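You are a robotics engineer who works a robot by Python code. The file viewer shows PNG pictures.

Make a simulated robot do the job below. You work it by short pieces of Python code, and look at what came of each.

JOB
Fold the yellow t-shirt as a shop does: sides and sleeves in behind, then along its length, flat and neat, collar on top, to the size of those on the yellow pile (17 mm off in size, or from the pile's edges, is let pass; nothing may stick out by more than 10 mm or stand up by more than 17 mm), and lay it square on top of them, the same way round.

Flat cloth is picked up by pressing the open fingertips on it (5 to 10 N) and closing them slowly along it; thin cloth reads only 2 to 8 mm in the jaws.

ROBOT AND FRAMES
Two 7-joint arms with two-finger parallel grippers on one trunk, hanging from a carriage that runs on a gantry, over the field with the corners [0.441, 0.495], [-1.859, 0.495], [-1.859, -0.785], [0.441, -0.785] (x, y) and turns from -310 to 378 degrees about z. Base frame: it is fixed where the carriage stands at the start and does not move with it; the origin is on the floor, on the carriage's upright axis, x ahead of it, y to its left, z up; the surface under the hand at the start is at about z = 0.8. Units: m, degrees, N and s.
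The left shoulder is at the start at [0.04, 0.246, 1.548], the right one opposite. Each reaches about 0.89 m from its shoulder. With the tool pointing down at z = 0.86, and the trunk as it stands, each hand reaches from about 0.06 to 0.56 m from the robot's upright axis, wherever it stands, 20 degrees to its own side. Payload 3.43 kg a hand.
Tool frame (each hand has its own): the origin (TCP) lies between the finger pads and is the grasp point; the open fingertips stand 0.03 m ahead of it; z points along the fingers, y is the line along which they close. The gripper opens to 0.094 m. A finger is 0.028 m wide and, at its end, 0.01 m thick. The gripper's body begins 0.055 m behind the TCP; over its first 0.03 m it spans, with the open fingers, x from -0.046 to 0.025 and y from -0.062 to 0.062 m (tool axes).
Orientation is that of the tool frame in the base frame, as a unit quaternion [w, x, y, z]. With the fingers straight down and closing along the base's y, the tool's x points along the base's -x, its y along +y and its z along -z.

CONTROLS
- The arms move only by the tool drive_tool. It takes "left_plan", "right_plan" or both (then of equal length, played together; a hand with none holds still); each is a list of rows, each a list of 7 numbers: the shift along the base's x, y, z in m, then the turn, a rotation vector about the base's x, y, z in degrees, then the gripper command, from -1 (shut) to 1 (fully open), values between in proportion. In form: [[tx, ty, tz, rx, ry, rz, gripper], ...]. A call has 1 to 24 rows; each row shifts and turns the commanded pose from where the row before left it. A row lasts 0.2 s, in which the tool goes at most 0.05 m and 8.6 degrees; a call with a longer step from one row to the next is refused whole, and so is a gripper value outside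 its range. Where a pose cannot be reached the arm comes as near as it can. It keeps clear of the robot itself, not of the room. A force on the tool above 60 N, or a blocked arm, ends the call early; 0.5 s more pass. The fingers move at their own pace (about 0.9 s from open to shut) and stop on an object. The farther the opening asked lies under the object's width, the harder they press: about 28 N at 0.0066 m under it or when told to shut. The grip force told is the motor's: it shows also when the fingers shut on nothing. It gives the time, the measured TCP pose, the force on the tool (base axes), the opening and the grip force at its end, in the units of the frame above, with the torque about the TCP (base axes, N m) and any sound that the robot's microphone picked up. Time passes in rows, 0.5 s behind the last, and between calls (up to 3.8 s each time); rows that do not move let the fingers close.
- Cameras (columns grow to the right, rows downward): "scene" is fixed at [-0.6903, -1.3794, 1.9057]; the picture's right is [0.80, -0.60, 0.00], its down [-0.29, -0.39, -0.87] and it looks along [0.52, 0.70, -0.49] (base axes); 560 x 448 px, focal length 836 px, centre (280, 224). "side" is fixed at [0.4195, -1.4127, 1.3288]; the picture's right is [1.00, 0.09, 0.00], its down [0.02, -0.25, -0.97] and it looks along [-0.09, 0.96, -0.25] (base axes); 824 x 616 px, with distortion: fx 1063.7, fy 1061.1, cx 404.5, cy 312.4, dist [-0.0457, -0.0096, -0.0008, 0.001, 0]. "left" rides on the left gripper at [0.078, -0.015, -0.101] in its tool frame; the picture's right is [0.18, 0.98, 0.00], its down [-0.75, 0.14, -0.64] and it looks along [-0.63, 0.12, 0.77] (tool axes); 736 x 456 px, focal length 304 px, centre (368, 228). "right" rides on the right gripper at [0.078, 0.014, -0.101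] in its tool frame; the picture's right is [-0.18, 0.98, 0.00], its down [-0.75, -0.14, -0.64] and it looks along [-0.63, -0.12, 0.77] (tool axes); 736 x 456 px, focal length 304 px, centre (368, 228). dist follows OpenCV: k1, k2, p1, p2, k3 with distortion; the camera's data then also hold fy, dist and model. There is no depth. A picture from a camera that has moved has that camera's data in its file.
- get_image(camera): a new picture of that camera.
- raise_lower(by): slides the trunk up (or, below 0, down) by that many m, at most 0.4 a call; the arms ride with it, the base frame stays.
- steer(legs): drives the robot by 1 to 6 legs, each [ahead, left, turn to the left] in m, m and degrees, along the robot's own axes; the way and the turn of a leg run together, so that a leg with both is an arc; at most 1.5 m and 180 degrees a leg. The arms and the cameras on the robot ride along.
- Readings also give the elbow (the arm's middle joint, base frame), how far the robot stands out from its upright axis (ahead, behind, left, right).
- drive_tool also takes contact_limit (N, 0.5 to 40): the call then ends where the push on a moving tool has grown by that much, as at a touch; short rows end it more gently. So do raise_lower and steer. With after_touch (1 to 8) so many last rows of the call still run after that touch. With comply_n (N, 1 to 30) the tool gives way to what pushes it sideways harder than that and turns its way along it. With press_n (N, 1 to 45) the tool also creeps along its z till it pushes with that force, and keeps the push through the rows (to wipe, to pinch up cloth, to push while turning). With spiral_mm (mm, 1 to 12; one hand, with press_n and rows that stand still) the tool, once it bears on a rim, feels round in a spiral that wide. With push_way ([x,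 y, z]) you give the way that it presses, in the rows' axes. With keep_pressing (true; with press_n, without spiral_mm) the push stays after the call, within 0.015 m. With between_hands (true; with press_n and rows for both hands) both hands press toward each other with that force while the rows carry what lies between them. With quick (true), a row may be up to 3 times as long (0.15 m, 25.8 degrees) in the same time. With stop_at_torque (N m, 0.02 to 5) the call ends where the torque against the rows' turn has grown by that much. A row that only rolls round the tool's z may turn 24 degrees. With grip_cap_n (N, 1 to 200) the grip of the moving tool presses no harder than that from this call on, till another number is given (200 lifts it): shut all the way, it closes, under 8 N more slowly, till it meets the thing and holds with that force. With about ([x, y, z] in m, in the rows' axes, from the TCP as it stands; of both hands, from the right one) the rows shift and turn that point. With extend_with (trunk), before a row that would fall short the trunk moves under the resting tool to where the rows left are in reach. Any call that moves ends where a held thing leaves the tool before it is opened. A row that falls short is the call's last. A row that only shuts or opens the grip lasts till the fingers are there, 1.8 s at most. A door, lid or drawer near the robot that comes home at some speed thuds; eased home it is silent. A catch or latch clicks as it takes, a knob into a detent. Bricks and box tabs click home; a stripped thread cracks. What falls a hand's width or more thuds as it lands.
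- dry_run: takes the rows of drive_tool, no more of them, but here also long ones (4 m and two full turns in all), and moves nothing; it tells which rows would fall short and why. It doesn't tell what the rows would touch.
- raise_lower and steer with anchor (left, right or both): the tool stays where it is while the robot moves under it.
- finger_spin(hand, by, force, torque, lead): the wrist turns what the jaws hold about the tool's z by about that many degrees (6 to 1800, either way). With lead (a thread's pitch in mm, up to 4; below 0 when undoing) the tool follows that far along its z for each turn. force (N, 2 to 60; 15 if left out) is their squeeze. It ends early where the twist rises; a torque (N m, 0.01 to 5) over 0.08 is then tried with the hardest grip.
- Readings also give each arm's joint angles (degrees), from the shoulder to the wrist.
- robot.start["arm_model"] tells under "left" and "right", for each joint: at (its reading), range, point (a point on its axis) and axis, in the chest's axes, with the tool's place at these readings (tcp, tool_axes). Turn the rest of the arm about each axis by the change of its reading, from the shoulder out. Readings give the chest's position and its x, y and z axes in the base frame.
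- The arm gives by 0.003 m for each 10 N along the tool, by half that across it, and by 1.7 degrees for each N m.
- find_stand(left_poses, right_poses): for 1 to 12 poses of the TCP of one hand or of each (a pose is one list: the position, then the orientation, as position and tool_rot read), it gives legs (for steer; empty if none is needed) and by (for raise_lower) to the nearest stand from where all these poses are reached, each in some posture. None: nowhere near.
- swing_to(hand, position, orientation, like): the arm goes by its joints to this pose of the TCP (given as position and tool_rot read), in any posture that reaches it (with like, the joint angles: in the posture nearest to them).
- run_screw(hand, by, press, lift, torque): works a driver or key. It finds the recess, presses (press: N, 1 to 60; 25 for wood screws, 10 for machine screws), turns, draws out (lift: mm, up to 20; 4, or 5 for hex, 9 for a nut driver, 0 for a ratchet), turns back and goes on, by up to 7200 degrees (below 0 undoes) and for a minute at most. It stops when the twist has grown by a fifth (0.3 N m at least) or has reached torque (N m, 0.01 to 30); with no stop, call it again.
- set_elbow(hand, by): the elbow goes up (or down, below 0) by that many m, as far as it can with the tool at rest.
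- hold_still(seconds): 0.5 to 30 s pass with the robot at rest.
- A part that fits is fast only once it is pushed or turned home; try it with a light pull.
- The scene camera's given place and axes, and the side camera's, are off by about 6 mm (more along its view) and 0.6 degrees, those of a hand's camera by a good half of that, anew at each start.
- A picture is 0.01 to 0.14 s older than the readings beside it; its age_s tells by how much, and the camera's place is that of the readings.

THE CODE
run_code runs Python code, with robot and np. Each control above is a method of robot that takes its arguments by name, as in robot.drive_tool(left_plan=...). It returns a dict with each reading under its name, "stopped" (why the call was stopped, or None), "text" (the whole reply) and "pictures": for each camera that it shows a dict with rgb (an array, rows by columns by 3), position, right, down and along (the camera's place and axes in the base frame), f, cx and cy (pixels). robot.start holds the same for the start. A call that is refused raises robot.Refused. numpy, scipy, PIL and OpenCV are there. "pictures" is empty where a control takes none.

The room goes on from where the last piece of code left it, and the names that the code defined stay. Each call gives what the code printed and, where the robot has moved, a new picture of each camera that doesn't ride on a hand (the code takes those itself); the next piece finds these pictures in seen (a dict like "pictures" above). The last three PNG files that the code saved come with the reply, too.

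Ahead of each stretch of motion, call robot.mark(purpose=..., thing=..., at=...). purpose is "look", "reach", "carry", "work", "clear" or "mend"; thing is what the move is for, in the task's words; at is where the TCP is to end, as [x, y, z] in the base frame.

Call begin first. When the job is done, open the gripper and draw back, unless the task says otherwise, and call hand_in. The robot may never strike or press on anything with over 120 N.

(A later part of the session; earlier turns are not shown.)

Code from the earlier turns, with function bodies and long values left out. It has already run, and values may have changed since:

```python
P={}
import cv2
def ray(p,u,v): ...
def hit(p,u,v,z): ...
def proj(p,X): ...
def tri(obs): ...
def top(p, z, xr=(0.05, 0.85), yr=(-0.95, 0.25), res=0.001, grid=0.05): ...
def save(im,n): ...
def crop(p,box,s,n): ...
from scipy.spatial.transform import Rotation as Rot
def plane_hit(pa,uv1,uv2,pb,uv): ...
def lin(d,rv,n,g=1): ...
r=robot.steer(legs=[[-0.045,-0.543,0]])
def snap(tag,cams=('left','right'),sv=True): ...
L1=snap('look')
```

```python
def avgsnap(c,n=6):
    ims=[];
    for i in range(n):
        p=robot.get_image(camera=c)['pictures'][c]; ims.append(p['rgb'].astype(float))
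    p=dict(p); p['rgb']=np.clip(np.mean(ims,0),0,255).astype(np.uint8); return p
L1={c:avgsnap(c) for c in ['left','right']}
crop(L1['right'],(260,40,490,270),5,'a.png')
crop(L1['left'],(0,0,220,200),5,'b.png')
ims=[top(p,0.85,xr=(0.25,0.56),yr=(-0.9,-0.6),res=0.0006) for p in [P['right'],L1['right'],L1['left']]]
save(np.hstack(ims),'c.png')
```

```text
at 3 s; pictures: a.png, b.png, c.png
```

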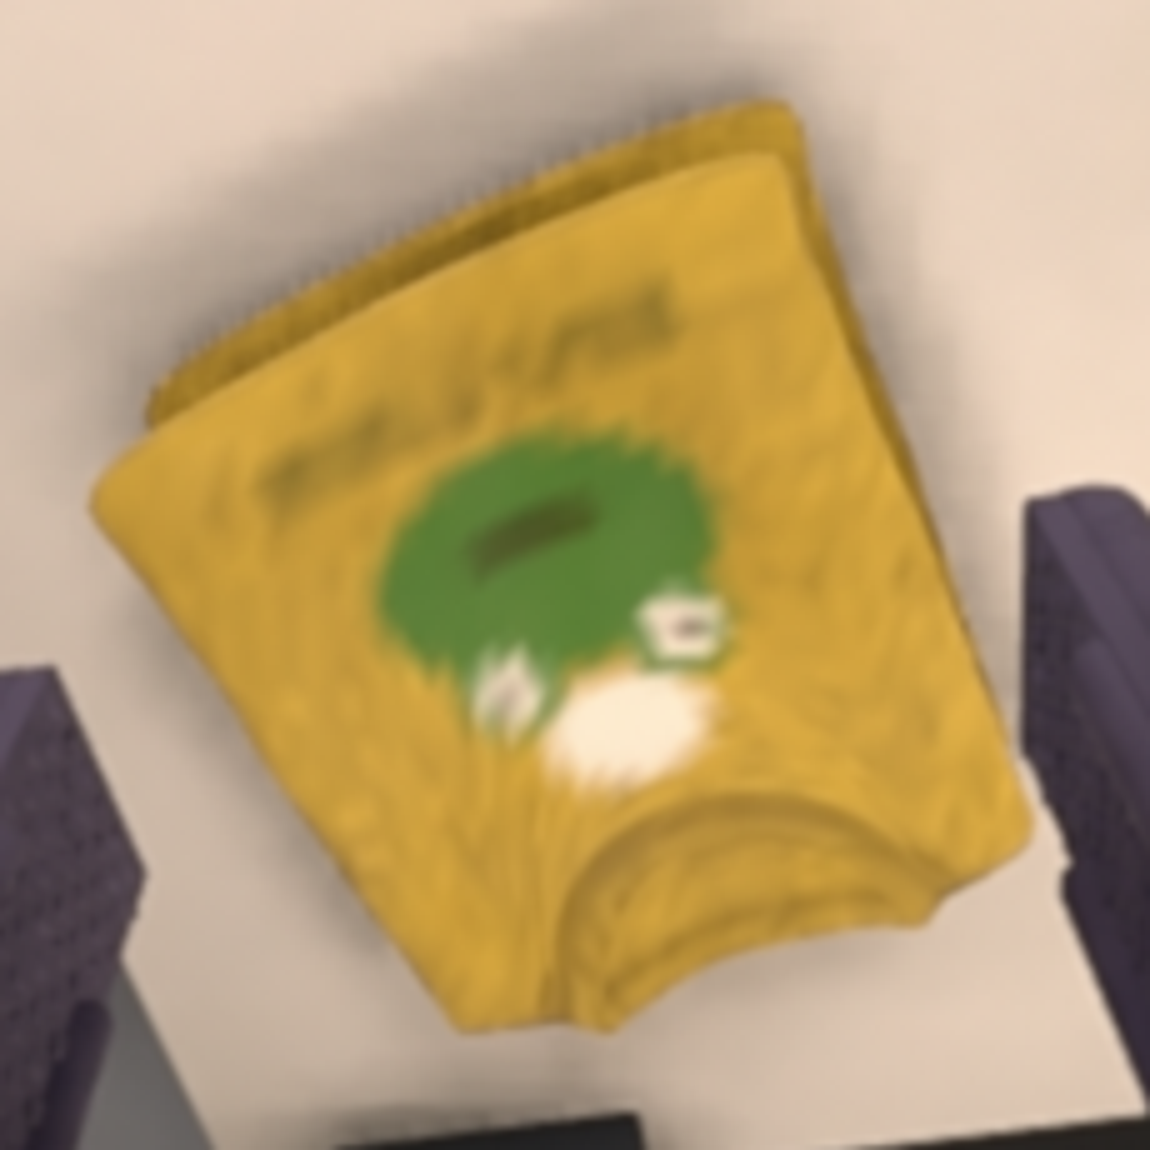

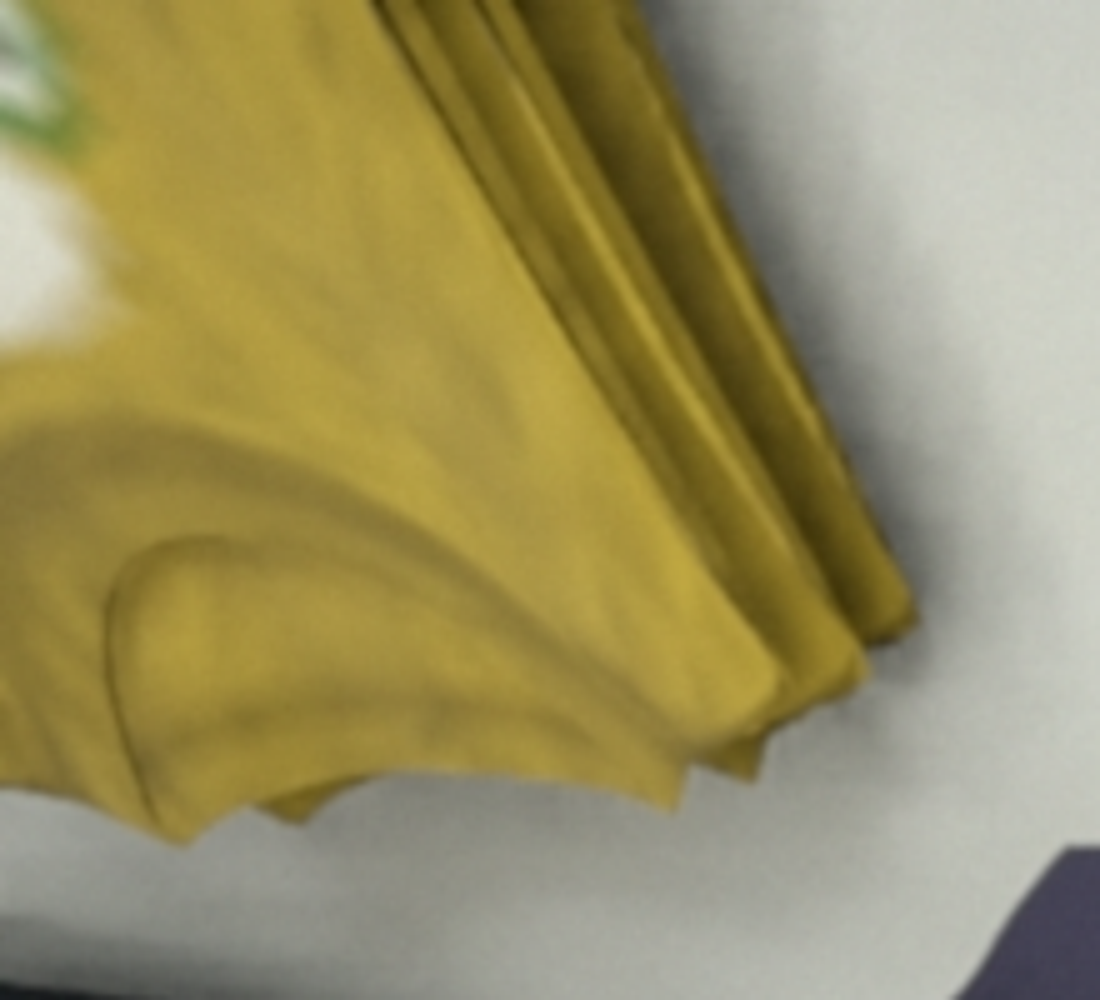

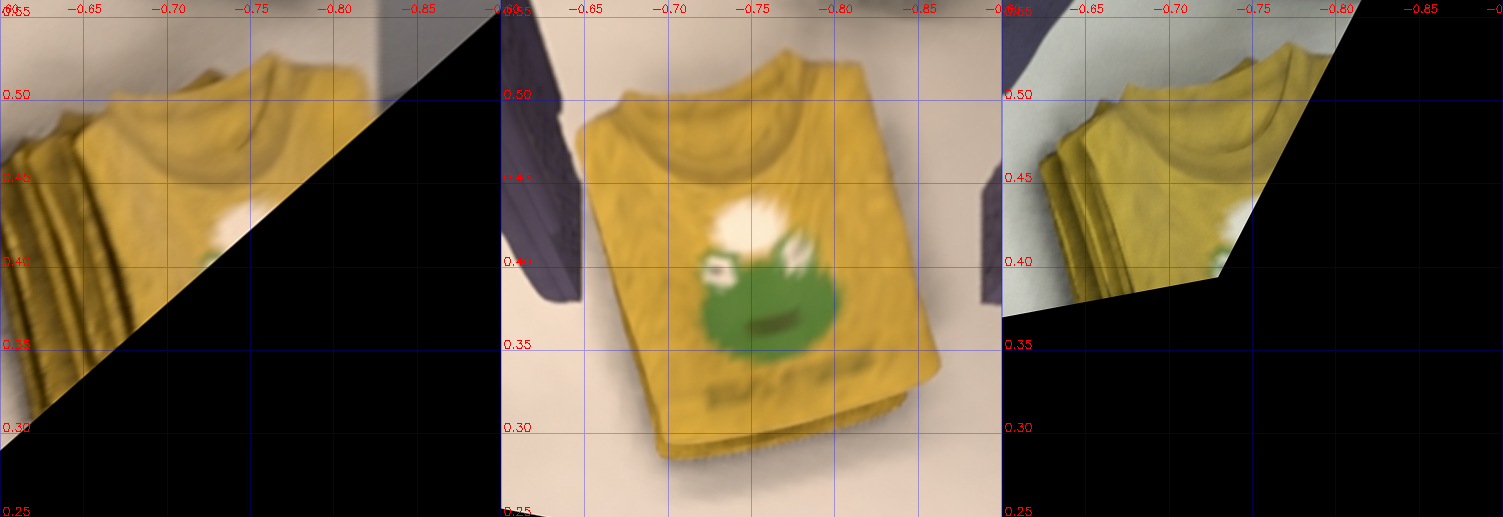

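```python
def ymask(rgb):
    a=rgb.astype(float); return ((a[...,0]+a[...,1])/2-a[...,2])/(a.sum(-1)/3+10)
def corners(p,eps=1.5,thr=0.5,minA=300):
    s=4
    m=cv2.resize(cv2.GaussianBlur(ymask(p['rgb']),(0,0),0.6),None,fx=s,fy=s,interpolation=cv2.INTER_CUBIC)
    cs,_=cv2.findContours((m>thr).astype(np.uint8),cv2.RETR_EXTERNAL,cv2.CHAIN_APPROX_NONE)
    out=[]
    for c in cs:
        if cv2.contourArea(c)>minA*s*s:
            out.append((cv2.approxPolyDP(c,eps*s,True)[:,0,:]+0.5)/s-0.5)
    return out
np.set_printoptions(precision=4,suppress=True,linewidth=160)
for n,p in [('side',P['side']),('scene',P['scene']),('L0',P['left']),('R0',P['right']),('L1',L1['left']),('R1',L1['right'])]:
    print(n)
    for c in corners(p):
        H=np.array([hit(p,u,v,0.804) for u,v in c])
        if H[:,1].mean()>0.2 or H[:,1].mean()<-0.5: continue
        print('  ',' '.join(f'({u:.1f},{v:.1f})->[{h[0]:.3f},{h[1]:.3f}]' for (u,v),h in zip(c,H)))
# finger model overlay
def qmat(q): return Rot.from_quat([q[1],q[2],q[3],q[0]]).as_matrix()
st=robot.start
out=[]
for h in ['left','right']:
    Rm=qmat(st[h+'_tool_rot']); T=np.array(st[h+'_position'])
    pts=np.array([[x,y,0.03] for x in(-0.014,0.014) for y in(-0.057,-0.047,0.047,0.057)])
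    uv=proj(P[h],T+pts@Rm.T)
    im=cv2.resize(L1[h]['rgb'][120:260,200:540],None,fx=4,fy=4,interpolation=cv2.INTER_CUBIC)
    for u,v in uv: cv2.circle(im,(int((u-200+.5)*4),int((v-120+.5)*4)),3,(255,0,0),-1)
    out.append(im); print(h,uv.round(1).tolist())
save(np.vstack(out),'a.png')
```

```text
->[0.399,-0.014] (477.4,427.4)->[0.396,-0.033] (472.9,425.9)->[0.390,-0.027] (467.6,429.9)->[0.383,-0.044] (460.9,429.9)->[0.374,-0.044] (461.1,427.4)->[0.374,-0.035] (464.1,427.9)->[0.378,-0.036] (465.1,425.6)->[0.379,-0.027] (469.6,427.1)->[0.385,-0.033] (473.6,423.9)->[0.390,-0.020] (470.9,419.6)->[0.386,-0.003] (473.9,418.4)->[0.390,0.002] (469.4,419.1)->[0.384,-0.001] (468.6,421.4)->[0.383,-0.010] (471.4,422.6)->[0.387,-0.015] (469.1,425.4)->[0.384,-0.026] (466.9,420.6)->[0.381,-0.007] (465.1,422.9)->[0.378,-0.017] (460.6,419.9)->[0.372,-0.005] (459.4,426.6)->[0.371,-0.032] (456.9,426.1)->[0.367,-0.030] (456.9,423.4)->[0.367,-0.020] (446.1,422.1)->[0.352,-0.016] (450.9,427.6)->[0.360,-0.037] (447.9,426.9)->[0.355,-0.034] (450.4,430.4)->[0.359,-0.048] (447.1,431.1)->[0.355,-0.051] (450.9,431.6)->[0.360,-0.052] (454.1,428.6)->[0.364,-0.040] (455.6,432.9)->[0.367,-0.056] (448.4,437.1)->[0.358,-0.073] (448.9,440.9)->[0.359,-0.087] (452.9,442.4)->[0.365,-0.092] (452.4,440.1)->[0.364,-0.083] (459.9,440.6)->[0.374,-0.084] (455.1,443.1)->[0.368,-0.094] (457.4,446.4)->[0.371,-0.105] (455.9,448.6)->[0.370,-0.113] (449.9,446.6)->[0.362,-0.107] (453.4,445.1)->[0.366,-0.101] (447.6,442.9)->[0.358,-0.094] (447.1,439.4)->[0.357,-0.081] (436.9,435.6)->[0.342,-0.069] (435.9,432.6)->[0.340,-0.058] (440.1,432.9)->[0.346,-0.058] (440.6,428.4)->[0.346,-0.041] (442.4,428.4)->[0.348,-0.041] (439.1,424.9)->[0.343,-0.028] (442.1,422.4)->[0.346,-0.018] (437.9,422.4)->[0.340,-0.018] (438.6,419.6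)->[0.341,-0.007] (434.4,424.6)->[0.336,-0.027] (427.9,424.9)->[0.327,-0.029] (426.4,420.6)->[0.324,-0.013] (420.6,425.6)->[0.317,-0.033] (424.1,429.1)->[0.323,-0.046] (432.1,427.9)->[0.334,-0.040] (426.1,440.1)->[0.329,-0.087] (414.9,435.9)->[0.313,-0.072] (418.9,434.4)->[0.318,-0.066] (417.9,432.6)->[0.316,-0.060] (420.9,430.6)->[0.319,-0.052] (416.4,430.4)->[0.313,-0.052] (417.6,432.4)->[0.315,-0.059] (411.6,436.1)->[0.308,-0.074] (410.4,433.4)->[0.306,-0.064] (413.1,431.4)->[0.309,-0.056] (411.1,430.1)->[0.306,-0.051] (417.1,428.1)->[0.313,-0.043] (412.6,424.6)->[0.306,-0.030] (416.6,424.1)->[0.311,-0.028] (411.6,420.9)->[0.303,-0.015] (410.9,427.4)->[0.305,-0.041] (406.9,422.6)->[0.297,-0.023] (408.6,420.9)->[0.299,-0.016] (405.6,419.9)->[0.295,-0.012] (401.6,421.9)->[0.290,-0.021] (403.4,423.1)->[0.293,-0.025] (400.6,425.9)->[0.290,-0.036] (396.9,424.9)->[0.284,-0.033] (395.4,427.4)->[0.283,-0.043] (393.6,424.6)->[0.280,-0.032] (393.6,428.4)->[0.281,-0.047] (387.1,430.4)->[0.273,-0.055] (387.4,433.1)->[0.275,-0.066] (385.1,431.1)->[0.271,-0.058] (386.1,427.9)->[0.271,-0.046] (381.6,427.1)->[0.264,-0.044] (377.9,430.1)->[0.260,-0.056] (379.1,432.4)->[0.263,-0.064] (375.4,433.9)->[0.259,-0.070] (377.1,438.1)->[0.263,-0.085] (380.4,437.1)->[0.267,-0.081] (380.1,434.9)->[0.266,-0.073] (377.4,434.9)->[0.262,-0.073] (383.9,431.4)->[0.269,-0.060] (381.9,437.4)->[0.269,-0.082] (388.1,439.9)->[0.278,-0.090] (381.9,437.9)->[0.269,-0.084] (380.1,440.4)->[0.268,-0.093] (370.6,441.6)->[0.256,-0.099] (370.4,439.4)->[0.254,-0.091] (364.4,438.6)->[0.246,-0.089] (367.4,441.6)->[0.251,-0.099] (364.9,442.1)->[0.248,-0.101] (364.9,446.4)->[0.250,-0.116] (368.6,443.6)->[0.254,-0.106] (374.4,444.1)->[0.262,-0.107] (378.9,448.6)->[0.269,-0.122] (377.4,449.4)->[0.268,-0.125] (375.6,446.1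)->[0.264,-0.114] (369.1,446.4)->[0.256,-0.116] (364.6,449.6)->[0.251,-0.127] (364.1,453.9)->[0.253,-0.142] (373.9,454.4)->[0.265,-0.142] (374.9,450.1)->[0.265,-0.128] (379.4,451.6)->[0.271,-0.133] (376.1,452.9)->[0.268,-0.137] (378.4,455.1)->[0.271,-0.144] (372.9,455.9)->[0.265,-0.148] (371.6,458.6)->[0.264,-0.157] (369.1,455.1)->[0.259,-0.146] (364.9,459.9)->[0.256,-0.162] (370.1,468.4)->[0.266,-0.188] (365.1,466.1)->[0.259,-0.182] (367.1,468.6)->[0.262,-0.190] (364.1,477.6)->[0.262,-0.218] (366.6,480.1)->[0.266,-0.225] (364.6,484.4)->[0.265,-0.238] (367.1,487.6)->[0.269,-0.247] (365.6,494.6)->[0.270,-0.267] (369.6,497.1)->[0.276,-0.273] (365.1,498.9)->[0.271,-0.279] (366.4,510.4)->[0.276,-0.309] (369.6,509.4)->[0.280,-0.306] (371.6,514.1)->[0.283,-0.319] (373.9,513.1)->[0.286,-0.316] (371.9,512.1)->[0.283,-0.313] (373.1,510.4)->[0.284,-0.309] (379.1,509.6)->[0.291,-0.306] (380.1,511.6)->[0.292,-0.311] (376.4,513.1)->[0.289,-0.316] (384.9,514.6)->[0.299,-0.319] (508.9,511.9)->[0.438,-0.299] (510.4,509.6)->[0.440,-0.293] (512.1,511.6)->[0.442,-0.298] (578.9,509.1)->[0.518,-0.285] (634.9,509.6)->[0.581,-0.281] (636.6,507.6)->[0.584,-0.275]
scene
   (438.1,280.6)->[0.621,-0.265] (359.1,242.1)->[0.590,-0.015] (358.9,238.4)->[0.603,-0.001] (369.4,234.6)->[0.638,-0.003] (359.6,219.1)->[0.673,0.076] (353.1,217.4)->[0.665,0.093] (275.6,230.6)->[0.453,0.162] (262.1,241.1)->[0.393,0.139] (245.9,245.1)->[0.348,0.148] (229.4,265.1)->[0.260,0.093] (212.9,293.9)->[0.159,0.012] (210.6,293.1)->[0.156,0.018] (210.4,294.9)->[0.152,0.012] (217.4,299.9)->[0.154,-0.015] (220.4,296.9)->[0.166,-0.009] (253.6,300.1)->[0.220,-0.066] (263.9,291.1)->[0.261,-0.050] (289.6,305.9)->[0.273,-0.134] (289.6,308.1)->[0.267,-0.142] (322.9,307.6)->[0.329,-0.185] (317.6,308.6)->[0.317,-0.181] (322.1,310.1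)->[0.321,-0.192] (326.4,308.1)->[0.334,-0.192] (331.6,308.9)->[0.342,-0.201] (328.1,309.6)->[0.334,-0.199] (331.1,311.1)->[0.335,-0.207] (340.1,309.6)->[0.355,-0.215] (337.4,310.9)->[0.347,-0.215] (340.1,312.1)->[0.349,-0.223] (349.6,310.6)->[0.370,-0.231] (345.9,311.6)->[0.361,-0.229] (348.9,313.1)->[0.362,-0.237] (356.9,311.4)->[0.381,-0.243] (358.1,314.1)->[0.376,-0.253] (363.1,312.4)->[0.390,-0.254] (364.4,315.1)->[0.385,-0.264] (368.9,313.4)->[0.398,-0.265] (370.1,316.1)->[0.393,-0.275] (375.6,314.4)->[0.407,-0.277] (376.1,316.9)->[0.402,-0.285] (380.6,315.1)->[0.414,-0.286] (384.6,318.1)->[0.414,-0.300] (384.4,316.1)->[0.418,-0.294]
L0
   (-0.4,-0.4)->[0.450,-0.230] (-0.4,129.4)->[0.572,-0.293] (27.4,161.9)->[0.608,-0.284] (32.1,163.6)->[0.610,-0.280] (208.6,170.1)->[0.582,-0.087] (227.9,166.6)->[0.573,-0.064] (240.9,146.1)->[0.545,-0.048] (248.1,139.9)->[0.536,-0.040] (255.6,138.9)->[0.534,-0.032] (266.9,141.9)->[0.535,-0.020] (269.1,146.9)->[0.540,-0.018] (269.9,191.1)->[0.598,-0.018] (264.9,204.9)->[0.620,-0.025] (325.9,234.1)->[0.654,0.055] (336.9,228.4)->[0.642,0.068] (370.6,184.4)->[0.567,0.099] (384.6,162.9)->[0.536,0.109] (419.9,97.4)->[0.461,0.127] (427.6,86.4)->[0.450,0.132] (437.9,77.1)->[0.440,0.139] (432.4,64.9)->[0.431,0.130] (430.1,48.4)->[0.419,0.124] (430.1,23.1)->[0.401,0.118] (433.1,-0.4)->[0.385,0.116]
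R0
   (245.6,37.9)->[0.286,-0.329] (346.4,236.4)->[0.586,-0.288] (352.6,243.4)->[0.604,-0.281] (471.9,213.6)->[0.577,-0.081] (471.6,207.1)->[0.563,-0.082] (463.1,188.9)->[0.527,-0.095] (463.9,141.1)->[0.450,-0.095] (466.9,138.1)->[0.447,-0.091] (477.1,135.9)->[0.446,-0.078] (484.6,136.9)->[0.449,-0.068] (488.9,140.4)->[0.455,-0.062] (503.4,162.4)->[0.492,-0.040] (520.9,165.9)->[0.503,-0.016] (539.1,191.9)->[0.553,0.017] (564.1,220.9)->[0.620,0.067] (567.6,221.6)->[0.622,0.073] (604.6,174.9)->[0.540,0.105] (643.9,113.6)->[0.455,0.127] (658.6,97.6)->[0.437,0.137] (654.9,90.6)->[0.428,0.129] (653.1,79.4)->[0.414,0.122] (656.1,55.4)->[0.387,0.115] (667.1,25.1)->[0.358,0.115] (683.4,-0.4)->[0.337,0.121] (325.6,-0.4)->[0.270,-0.235] (248.4,34.1)->[0.283,-0.325]
L1
   (551.1,-0.4)->[0.323,-0.332] (487.4,184.4)->[0.496,-0.308] (496.4,206.4)->[0.524,-0.283] (513.4,216.1)->[0.534,-0.254] (536.1,252.9)->[0.590,-0.190] (637.6,257.1)->[0.571,-0.042] (637.6,260.6)->[0.577,-0.036] (617.1,275.9)->[0.613,-0.042] (647.4,296.6)->[0.649,0.042] (661.6,291.6)->[0.633,0.055] (735.4,253.6)->[0.539,0.091] (735.4,-0.4)->[0.295,-0.185]
R1
   (735.4,84.4)->[0.392,-0.322] (682.6,210.1)->[0.586,-0.297] (682.6,213.1)->[0.593,-0.294] (687.1,216.9)->[0.602,-0.283] (735.4,207.1)->[0.595,-0.218]
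left [[253.2, 187.0], [273.4, 190.1], [449.4, 216.9], [466.7, 219.6], [249.8, 134.3], [272.7, 138.3], [469.7, 172.3], [488.9, 175.6]]
right [[272.5, 219.4], [289.9, 216.8], [465.5, 190.0], [485.7, 186.9], [250.8, 175.5], [270.0, 172.2], [466.7, 138.4], [489.5, 134.5]]
at 3 s; pictures: a.png
```

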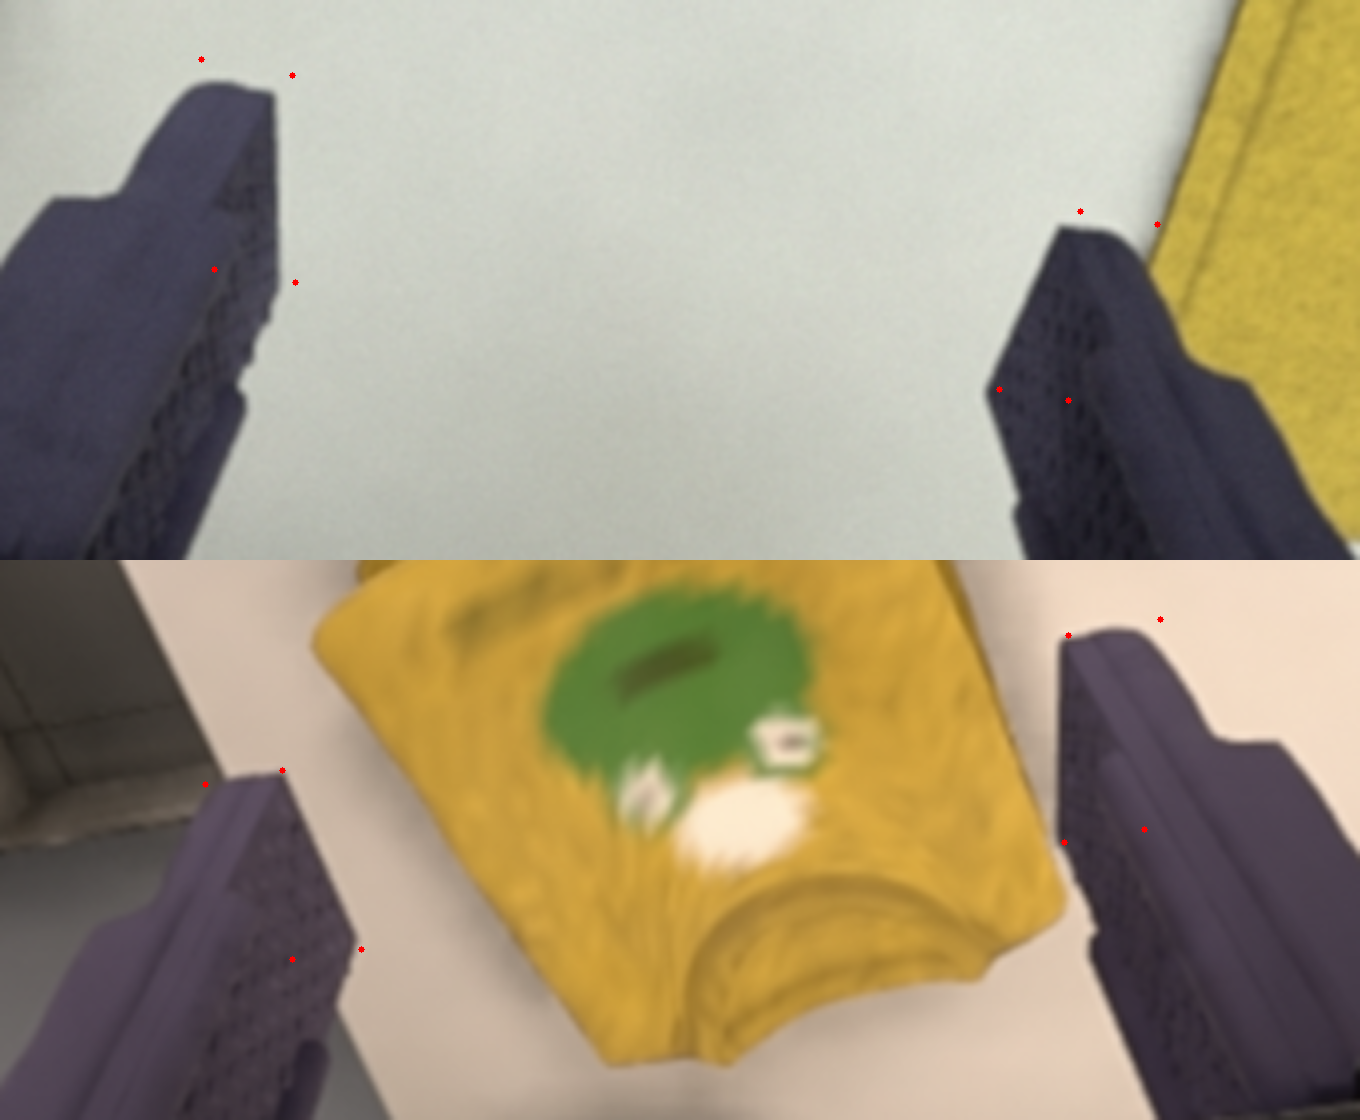

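```python
from scipy.optimize import least_squares
CAL={c:np.zeros(6) for c in ['side','scene','left','right']}
def corr(p,c,x=None):
    x=CAL[c] if x is None else x
    M=np.stack([p['right'],p['down'],p['along']],1)
    U,_,Vt=np.linalg.svd(M); M=U@Vt
    M2=M@Rot.from_rotvec(x[3:]).as_matrix()
    q=dict(p); q['position']=np.array(p['position'])+M@x[:3]; q['right'],q['down'],q['along']=M2.T
    return q
V={'side':('side',P['side']),'scene':('scene',P['scene']),'L0':('left',P['left']),'R0':('right',P['right']),'L1':('left',L1['left']),'R1':('right',L1['right'])}
OBS={
'hemF':({'side':(654.5,514.5),'scene':(441,280),'L0':(28,164),'R0':(352,244),'R1':(685,217.5)},0.803),
'hemN':({'side':(363.5,520.5),'R0':(245,36)},0.803),
'neckF':({'side':(500,389.3),'scene':(275,229.5),'L0':(439,77.5),'R0':(660,98)},0.804),
'neckN':({'side':(433.5,390.3),'scene':(245,244.3)},0.804),
'slFtop':({'side':(653.7,411),'scene':(359,216.7),'L0':(333,236),'L1':(648,297.5)},0.803),
'slFlow':({'side':(633.5,433.5),'scene':(371,235.5),'L1':(616,275.5)},0.803),
'pitF':({'side':(604.3,432),'scene':(358,239),'L1':(639,258)},0.804),
'pitN':({'side':(359.7,436.3),'scene':(264,290.5)},0.804),
'slNlow':({'side':(333,440),'scene':(257,299.7)},0.803),
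'slNtop':({'side':(294.3,423.3),'scene':(212.3,296.5)},None),
'tabNL':({'side':(333.5,376.6),'scene':(177,255.2)},0.80),
'pTipL':({'R0':(94.3,251),'R1':(444.7,224.8),'L1':(134.3,162),'scene':(551,363.5)},None),
'pTipR':({'R0':(56,269.5),'R1':(381.3,246.5),'L1':(36,169)},None),
'pCorL':({'R0':(94,238.5),'R1':(466,208),'L1':(156,136.5),'scene':(530,360.3)},None),
'pCorR':({'R0':(22,269.5),'R1':(351.8,246.2)},None),
}
FING={'left':[((1,-1),(267.8,143)),((-1,-1),(269.3,188.5)),((1,1),(464.5,176.3)),((-1,1),(446.3,217.3))],
'right':[((1,-1),(270.2,172.8)),((-1,-1),(289,215)),((1,1),(464.8,139.5)),((-1,1),(463.8,189))]}
names=list(OBS); cams=list(CAL)
X0=[hit(V[list(OBS[n][0])[0]][1],*list(OBS[n][0].values())[0],OBS[n][1] or (0.85 if n[0]=='p' else 0.8)) for n in names]
def res(x,show=False):
    C={c:x[6*i:6*i+6] for i,c in enumerate(cams)}; X=x[24:].reshape(-1,3); r=[]
    for c in cams:
        s=1 if c in('side','scene') else 0.55
        r+=list(C[c][:3]/(np.array([0.004,0.004,0.007])*s))+list(C[c][3:]/(np.radians(0.4)*s))
    W={k:corr(p,c,C[c]) for k,(c,p) in V.items()}
    for n,Xi in zip(names,X):
        e=[]
        for k,uv in OBS[n][0].items(): d=proj(W[k],Xi)-uv; r+=list(d/0.8); e.append((k,d.round(1).tolist()))
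        if OBS[n][1]: r.append((Xi[2]-OBS[n][1])/0.003)
        if show: print(n,Xi,e)
    for h in FING:
        Rm=qmat(st[h+'_tool_rot']); T=np.array(st[h+'_position'])
        for (a,b),uv in FING[h]:
            d=proj(W['L0' if h=='left' else 'R0'],T+Rm@np.array([a*0.0132,b*0.047,0.03]))-uv; r+=list(d/1.0)
            if show: print(h,d.round(1))
    return np.array(r)
s=least_squares(res,np.r_[np.zeros(24),np.ravel(X0)],x_scale=0.005,loss='soft_l1')
res(s.x,True)
for i,c in enumerate(cams): CAL[c]=s.x[6*i:6*i+6]; print(c,CAL[c][:3]*1000,np.degrees(CAL[c][3:]))
PT=dict(zip(names,s.x[24:].reshape(-1,3)))
eu=PT['hemF']-PT['hemN']; eu[2]=0; print('hem width',np.linalg.norm(eu)); eu/=np.linalg.norm(eu); ev=np.cross([0,0,1],eu); O=(PT['hemF']+PT['hemN'])/2; O[2]=0
print(O,eu,np.degrees(np.arctan2(eu[1],eu[0])))
for n in names[:10]: print(n,(PT[n]-O)@eu,(PT[n]-O)@ev)
```

```text
hemF [ 0.6102 -0.2828  0.8009] [('side', [-0.4, -0.3]), ('scene', [-1.2, -0.6]), ('L0', [0.1, -0.3]), ('R0', [0.2, 0.2]), ('R1', [-2.7, 1.7])]
hemN [ 0.2844 -0.329   0.804 ] [('side', [0.2, 0.1]), ('R0', [-0.0, -0.2])]
neckF [0.4397 0.1431 0.8019] [('side', [1.0, 0.1]), ('scene', [0.3, 0.2]), ('L0', [-0.3, -0.6]), ('R0', [0.9, 0.2])]
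neckN [0.3365 0.1334 0.8012] [('side', [-0.2, -0.0]), ('scene', [0.3, -0.5])]
slFtop [0.6603 0.0664 0.7995] [('side', [0.6, 0.4]), ('scene', [-1.3, 0.1]), ('L0', [-0.7, 0.2]), ('L1', [1.2, 0.1])]
slFlow [ 0.6178 -0.033   0.8024] [('side', [-0.2, 0.2]), ('scene', [0.1, 0.1]), ('L1', [0.0, 0.4])]
pitF [ 0.5791 -0.0244  0.8008] [('side', [-0.4, -0.2]), ('scene', [-0.4, 0.4]), ('L1', [-0.3, 0.7])]
pitN [ 0.2482 -0.0691  0.8027] [('side', [0.0, -0.3]), ('scene', [0.1, 0.3])]
slNlow [ 0.2144 -0.0879  0.8031] [('side', [-0.1, 0.1]), ('scene', [0.0, -0.3])]
slNtop [ 0.1464 -0.0038  0.7936] [('side', [0.0, -0.0]), ('scene', [-0.0, 0.0])]
tabNL [0.1729 0.1977 0.7983] [('side', [-0.2, 0.0]), ('scene', [0.2, -0.4])]
pTipL [ 0.5081 -0.6724  0.8488] [('R0', [-0.0, 1.0]), ('R1', [0.5, 0.0]), ('L1', [0.1, -0.5]), ('scene', [0.5, 0.3])]
pTipR [ 0.5353 -0.7706  0.8461] [('R0', [0.2, 0.6]), ('R1', [0.0, -0.4]), ('L1', [-0.1, -0.1])]
pCorL [ 0.4779 -0.6439  0.8532] [('R0', [-0.2, -1.2]), ('R1', [0.4, -0.8]), ('L1', [-0.2, 2.3]), ('scene', [0.2, 0.3])]
pCorR [ 0.5195 -0.8139  0.853 ] [('R0', [0.0, 0.6]), ('R1', [-0.0, -0.6])]
left [ 0.7 -0.2]
left [0.5 2.6]
left [-0.1 -1. ]
left [-0.5 -0.4]
right [0.1 0.3]
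right [-0.2 -0.2]
right [-0.2  0.4]
right [-0.1 -0.8]
side [ 0.0989 -0.9178  6.2232] [0.0136 0.4488 0.28  ]
scene [ 1.4185  1.4332 -2.895 ] [-0.3782 -0.0051  0.3196]
left [ 1.2405 -1.6608 -0.771 ] [-0.298   0.2439  0.3115]
right [ 0.5876  0.2925 -1.2351] [-0.0628  0.0079 -0.0538]
hem width 0.3290658869551807
[ 0.4473 -0.3059  0.    ] [0.9901 0.1404 0.    ] 8.072482489629841
hemF 0.16453294347759034 2.0753957439229182e-19
hemN -0.16453294347759034 -2.0753957439229182e-19
neckF 0.05553132404667526 0.4456218986813347
neckN -0.0480173872652328 0.4504703820971197
slFtop 0.26319948654917297 0.3386747891761942
slFlow 0.20711133993095424 0.2462337693994129
pitF 0.17003996109971192 0.26017081585910534
pitN -0.1639279148672892 0.2623863748921741
slNlow -0.20000835610156886 0.24850973845499363
slNtop -0.25548310656546275 0.34130204844383805
at 3 s; pictures: none, as the robot has not moved
```

```python
ang=np.radians(7.55); eu=np.array([np.cos(ang),np.sin(ang),0]); ev=np.array([-np.sin(ang),np.cos(ang),0]); ez=np.array([0,0,1.])
O=np.array([0.4473,-0.3059,0.]); ZT=0.799
def W(u,v,h=0): return O+u*eu+v*ev+(ZT+h)*ez
def UV(X): X=np.asarray(X); return np.array([(X-O)@eu,(X-O)@ev,X[2]-ZT])
def pic(c,n=3): return corr(avgsnap(c,n),c)
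def topuv(p,h=0.004,ur=(-0.3,0.3),vr=(-0.06,0.5),res=0.0007,grid=0.05,O_=None,eu_=None,z0=None):
    # picture: up=+u, left=+v
    O_=O if O_ is None else O_; eu_=eu if eu_ is None else eu_; ev_=np.cross(ez,eu_); z0=ZT if z0 is None else z0
    us=np.arange(ur[1],ur[0],-res); vs=np.arange(vr[1],vr[0],-res)
    Vv,U=np.meshgrid(vs,us)
    X=O_*[1,1,0]+U[...,None]*eu_+Vv[...,None]*ev_+(z0+h)*ez
    uv=proj(p,X).astype(np.float32)
    im=cv2.remap(np.ascontiguousarray(p['rgb']),uv[...,0],uv[...,1],cv2.INTER_CUBIC); ov=im.copy()
    gu=np.arange(np.ceil(ur[0]/grid)*grid,ur[1],grid); gv=np.arange(np.ceil(vr[0]/grid)*grid,vr[1],grid)
    for x in gu: r=int(round((ur[1]-x)/res)); cv2.line(ov,(0,r),(im.shape[1],r),(0,0,255),1)
    for y in gv: c=int(round((vr[1]-y)/res)); cv2.line(ov,(c,0),(c,im.shape[0]),(0,0,255),1)
    im=cv2.addWeighted(im,0.72,ov,0.28,0)
    for x in gu: r=int(round((ur[1]-x)/res)); cv2.putText(im,f'{x:.2f}',(2,r-2),0,0.4,(255,0,0),1)
    for y in gv: c=int(round((vr[1]-y)/res)); cv2.putText(im,f'{y:.2f}',(c-16,12),0,0.38,(255,0,0),1)
    return im
AM=robot.start['arm_model']
def fk(h,q):
    m=AM[h]; Rm=np.eye(3); t=np.zeros(3); pts=[]
    for i in range(7):
        p=np.array(m['point'][i]); a=np.array(m['axis'][i]); a=a/np.linalg.norm(a)
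        pts.append(Rm@p+t)
        Ri=Rot.from_rotvec(a*np.radians(q[i]-m['at'][i])).as_matrix()
        t=t+Rm@(p-Ri@p); Rm=Rm@Ri
    return Rm@np.array(m['tcp'])+t, Rm@np.array(m['tool_axes']).T, np.array(pts)
def ik(h,X,Rt,stand,q0,wq=0.0004):
    Rz=Rot.from_euler('z',stand[2],degrees=True).as_matrix(); c=np.array([stand[0],stand[1],1.548+stand[3]])
    Xl=Rz.T@(X-c); Rl=Rz.T@Rt; rg=np.array(AM[h]['range']); q0=np.clip(q0,rg[:,0]+1,rg[:,1]-1)
    def f(q):
        p,Rm,_=fk(h,q); return np.r_[(p-Xl)*10,Rot.from_matrix(Rm@Rl.T).as_rotvec(),(q-q0)*wq*0.1]
    s=least_squares(f,q0,bounds=(rg[:,0],rg[:,1])); p,Rm,pts=fk(h,s.x)
    return s.x,np.linalg.norm(p-Xl),pts@Rz.T+c
def frame(xdir,axis=None,deg=0):
    x=np.array(xdir,float); z=-ez; Rm=np.stack([x,np.cross(z,x),z],1)
    return Rm if axis is None else Rot.from_rotvec(np.array(axis)*np.radians(deg)).as_matrix()@Rm
def tcp(tip,Rm): return np.array(tip)-0.03*Rm[:,2]
for stand in [(0.20,-0.14,7.55,0),(0.15,-0.14,7.55,-0.08)]:
    print(stand)
    for h,sg,v,ug,uf in [('left',1,0.325,0.224,-0.02),('right',-1,0.03,0.144,0.06)]:
        q=np.array(AM[h]['at'],float); q[6]-=90
        for u,hh,t in [(ug,0.12,0),(ug,0.0,0),(uf,0.02,-50),(-ug,0,0),(-uf,0.02,50)]:
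            Rm=frame(sg*ev,ev,t); q,e,pts=ik(h,tcp(W(u,v,hh),Rm),Rm,stand,q)
            print('  ',h,u,t,q.round(0),round(e,4),'elbow',pts[3].round(2),'wrist',pts[5].round(2))
print('bottle',tri([(corr(P['side'],'side'),609,364),(corr(P['scene'],'scene'),295,191)]),tri([(corr(P['side'],'side'),613,279),(corr(P['side'],'side'),613,279.01)]) if 0 else '')
save(topuv(corr(P['side'],'side')),'a.png')
```

```text
(0.2, -0.14, 7.55, 0)
   left 0.224 0 [  6.  -2. -16.  76.  -2. -83. -72.] 0.0 elbow [0.28 0.1  1.21] wrist [0.63 0.05 1.14]
   left 0.224 0 [ 17.  -4. -16.  41.  -1. -58. -72.] 0.0 elbow [0.34 0.09 1.23] wrist [0.63 0.05 1.02]
   left -0.02 -50 [-33.   4. -33.  70.  33.  10. -75.] 0.0 elbow [0.04 0.1  1.25] wrist [ 0.22 -0.01  0.96]
   left -0.224 0 [-46.   6. -29.  88.  22. -42. -81.] 0.0 elbow [-0.02  0.1   1.29] wrist [ 0.18 -0.01  1.02]
   left 0.02 50 [ 27.  -9.  -2.  10.   0. -87. -80.] 0.0006 elbow [0.39 0.08 1.26] wrist [0.59 0.04 0.96]
   right 0.144 0 [ -8.   3. -13.  92.  -6. -84. -71.] 0.0 elbow [ 0.26 -0.39  1.21] wrist [ 0.59 -0.26  1.14]
   right 0.144 0 [ -0.   2. -15.  64.  -4. -63. -71.] 0.0 elbow [ 0.3  -0.38  1.21] wrist [ 0.59 -0.26  1.02]
   right 0.06 -50 [-28.   5. -24.  72.  23.   4. -78.] 0.0 elbow [ 0.14 -0.41  1.24] wrist [ 0.34 -0.29  0.96]
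   right -0.144 0 [-41.   6. -20.  90.  13. -50. -82.] 0.0 elbow [ 0.08 -0.43  1.27] wrist [ 0.3  -0.3   1.02]
   right -0.06 50 [   1.   -6.   -6.   50.    7. -101.  -89.] 0.0 elbow [ 0.3  -0.34  1.21] wrist [ 0.55 -0.26  0.96]
(0.15, -0.14, 7.55, -0.08)
   left 0.224 0 [ 13.  -4. -14.  80.  -2. -94. -73.] 0.0 elbow [0.27 0.09 1.15] wrist [0.63 0.05 1.14]
   left 0.224 0 [ 18.  -5. -15.  54.  -1. -73. -73.] 0.0 elbow [0.29 0.09 1.16] wrist [0.63 0.05 1.02]
   left -0.02 -50 [-36.   9. -35.  92.  34.  -5. -82.] 0.0 elbow [-0.02  0.12  1.18] wrist [ 0.22 -0.01  0.96]
   left -0.224 0 [-48.   8. -33. 106.  34. -56. -91.] 0.0 elbow [-0.08  0.11  1.22] wrist [ 0.18 -0.01  1.02]
   left 0.02 50 [  17.   -9.  -11.   43.   19. -111.  -94.] 0.0 elbow [0.29 0.07 1.16] wrist [0.59 0.04 0.96]
   right 0.144 0 [ -2.  -1.  -8.  98. -10. -97. -72.] 0.0 elbow [ 0.24 -0.37  1.13] wrist [ 0.59 -0.26  1.14]
   right 0.144 0 [  2.   1. -11.  76.  -7. -77. -72.] 0.0 elbow [ 0.26 -0.37  1.13] wrist [ 0.59 -0.26  1.02]
   right 0.06 -50 [-32.   6. -21.  92.  20. -10. -84.] 0.0 elbow [ 0.07 -0.43  1.17] wrist [ 0.34 -0.29  0.96]
   right -0.144 0 [-42.   7. -20. 107.  20. -64. -89.] 0.0 elbow [ 0.02 -0.43  1.2 ] wrist [ 0.3  -0.3   1.02]
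   right -0.06 50 [  -2.   -5.   -5.   70.    0. -115.  -83.] 0.0025 elbow [ 0.23 -0.34  1.13] wrist [ 0.55 -0.26  0.96]
bottle (array([0.6178, 0.2872, 0.8009]), [array([-0.1,  0.3]), array([ 0. , -0.2])])
at 3 s; pictures: a.png
```

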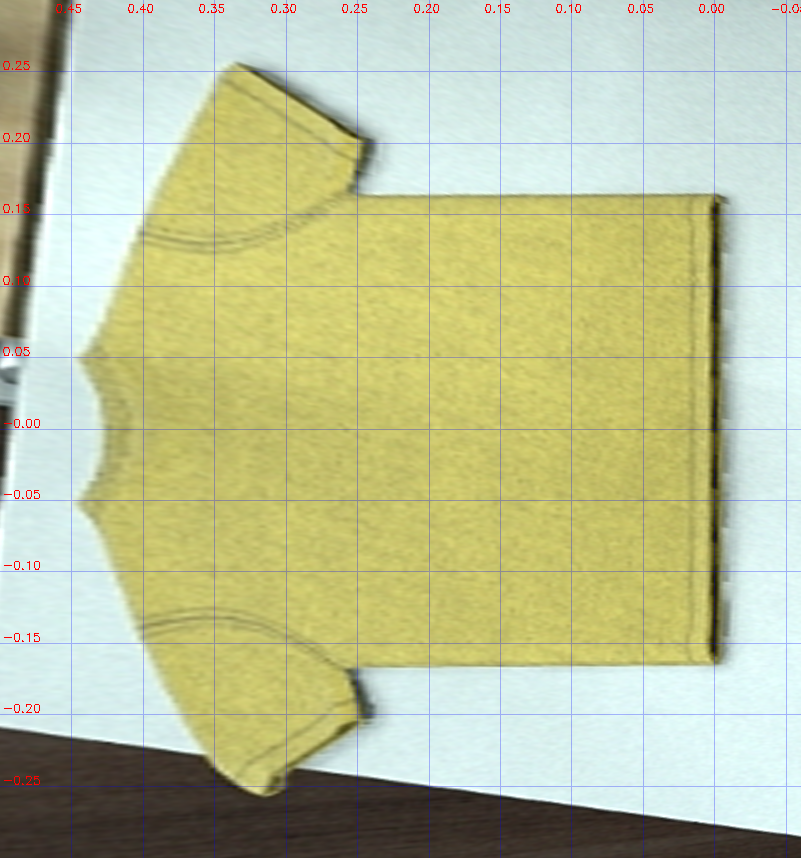

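```python
S={'r':r}
def state():
    return S['r']
def pose(h):
    r=state(); return np.array(r[h+'_position']),qmat(r[h+'_tool_rot'])
def tip(h):
    p,Rm=pose(h); return p+0.03*Rm[:,2]
def gcmd(w): return float(np.clip(w/0.094*2-1,-1,1))
def rows(h,way,start=None):
    # way: list of (tcp,R,opening) one per row
    p,Rm=pose(h) if start is None else start; out=[]
    for X,Rt,w in way:
        rv=np.degrees(Rot.from_matrix(Rt@Rm.T).as_rotvec())
        out.append([*map(float,np.array(X)-p),*map(float,rv),gcmd(w)]); p,Rm=np.array(X),Rt
    return out
def ease(n): 
    s=np.arange(1,n+1)/n; return 0.5*s+0.5*(1-np.cos(np.pi*s))/2
def seg(p0,R0,p1,R1,w0,w1,n,e=True,bow=None):
    rv=Rot.from_matrix(R1@R0.T).as_rotvec(); ss=ease(n) if e else np.arange(1,n+1)/n
    return [(p0+(p1-p0)*s+(0 if bow is None else np.array(bow)*np.sin(np.pi*s)),Rot.from_rotvec(rv*s).as_matrix()@R0,w0+(w1-w0)*s) for s in ss]
def brief(r):
    print('t',r.get('t'),'stopped',r['stopped'])
    for h in ['left','right']:
        print(' ',h,'tip uvh',UV(tip(h)),'tcp',r[h+'_position'],'F',r[h+'_contact_force'],'open',r[h+'_opening'],'grip',r[h+'_gripper_force'],'q',r[h+'_joint angles'])
    print('  stand',r['robot x, y, heading'],r['chest position'])
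    for l in r['text'].split('\n'):
        if not any(l.startswith(k) for k in ['t:','left_','right_','trunk','robot x','stands','chest']): print('  >',l)
def drive(L=None,R_=None,check=True,**kw):
    a={}
    if L is not None: a['left_plan']=rows('left',L)
    if R_ is not None: a['right_plan']=rows('right',R_)
    if check:
        t=robot.dry_run(**a)['text']
        if 'short' in t and 'no row' not in t.lower(): print('DRY:',t); raise Exception('dry run')
    r=robot.drive_tool(**a,**kw); S['r']=r; brief(r); return r
def stand_now():
    r=state(); ax=np.array(r['chest axes'][0]); c=r['chest position']; return c[0],c[1],np.degrees(np.arctan2(ax[1],ax[0]))
def leg_to(x,y,hd):
    x0,y0,h0=stand_now(); dt=np.radians(hd-h0)
    d=Rot.from_euler('z',-(np.radians(h0)+dt/2)).apply([x-x0,y-y0,0]); k=1 if abs(dt)<1e-6 else (dt/2)/np.sin(dt/2)
    return [float(d[0]*k),float(d[1]*k),float(hd-h0)]
def carry_to(X,Rt,frm,to):
    Rz=Rot.from_euler('z',to[2]-frm[2],degrees=True).as_matrix()
    return Rz@(X-[frm[0],frm[1],0])+[to[0],to[1],0],Rz@Rt
ST=(0.235,-0.14,7.55)
RL,RR=frame(ev),frame(-ev)
gl,gr=tcp(W(0.224,0.325,0.10),RL),tcp(W(0.143,0.03,0.10),RR)
pl,Rl=carry_to(gl,RL,ST,stand_now()); pr,Rr=carry_to(gr,RR,ST,stand_now())
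L=seg(*pose('left'),pl,Rl,0.094,0.038,14); R_=seg(*pose('right'),pr,Rr,0.094,0.036,14)
print(robot.dry_run(left_plan=rows('left',L),right_plan=rows('right',R_))['text'])
print(pl,pr,leg_to(*ST),np.abs(np.array(rows('left',L))).max(0))
```

```text
every row is in reach
[ 0.3675 -0.4098  0.929 ] [ 0.286  -0.7047  0.929 ] [0.30618514119990914, 0.3829800324777549, 7.635943604811958] [0.004  0.0052 0.0076 0.     0.     8.2184 0.95  ]
at 3 s; pictures: scene, side
```

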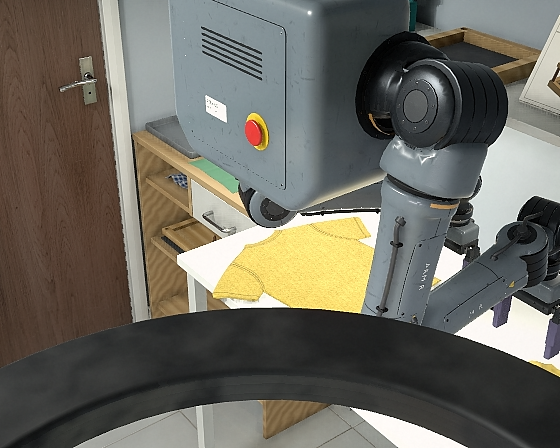

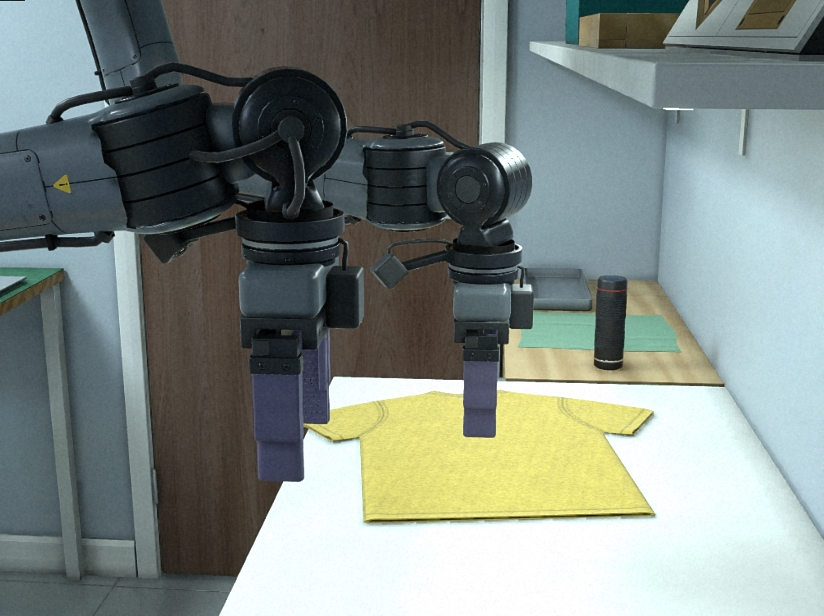

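```python
robot.mark(purpose="reach",thing="yellow t-shirt: far sleeve and far hem corner",at=list(map(float,tcp(W(0.224,0.325,0),RL))))
drive(L,R_)
L2={c:pic(c,4) for c in ['left','right']}
r=robot.steer(legs=[leg_to(*ST)]); S['r']=r; brief(r)
G1={c:pic(c) for c in ['left','right']}
save(np.vstack([G1['left']['rgb'],G1['right']['rgb']]),'a.png')
save(np.hstack([topuv(G1['left'],0.002,(0.05,0.3),(0.15,0.45),0.0005),topuv(G1['right'],0.002,(0.0,0.25),(-0.06,0.24),0.0005)]),'b.png')
save(L2['right']['rgb'],'c.png')
```

```text
t 6.9 stopped None
  left tip uvh [-0.0935 -0.0924  0.1001] tcp [0.3668, -0.4097, 0.9291] F [-0.1, -1.9, 0.6] open 0.0372 grip 0.0 q [7.3, 7.0, -19.9, 75.3, -42.0, -76.4, -29.8]
  right tip uvh [-0.2124 -0.3745  0.1003] tcp [0.286, -0.705, 0.9293] F [3.1, 0.2, 0.8] open 0.0357 grip 0.1 q [-7.5, 10.4, -16.2, 90.8, -40.2, -78.1, -32.7]
  stand [-0.0426, -0.5397, -0.2] [-0.0455, -0.5421, 1.548]
  > left joints allow a turn about the tool's z of: [240.0, -170.0]
  > right joints allow a turn about the tool's z of: [190.0, -240.0]
t 10.1 stopped None
  left tip uvh [0.2245 0.3303 0.1   ] tcp [0.6265, 0.0511, 0.929] F [-0.9, -0.6, 0.7] open 0.0372 grip 0.1 q [7.4, 6.9, -20.0, 75.2, -42.0, -76.4, -29.8]
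  right tip uvh [0.1446 0.0351 0.1003] tcp [0.5861, -0.252, 0.9293] F [3.6, 1.2, 0.0] open 0.0357 grip 0.0 q [-7.5, 10.4, -16.2, 90.8, -40.2, -78.1, -32.7]
  stand [0.2308, -0.1405, 7.5] [0.2356, -0.1357, 1.548]
at 10 s; pictures: scene, side, a.png, b.png, c.png
```

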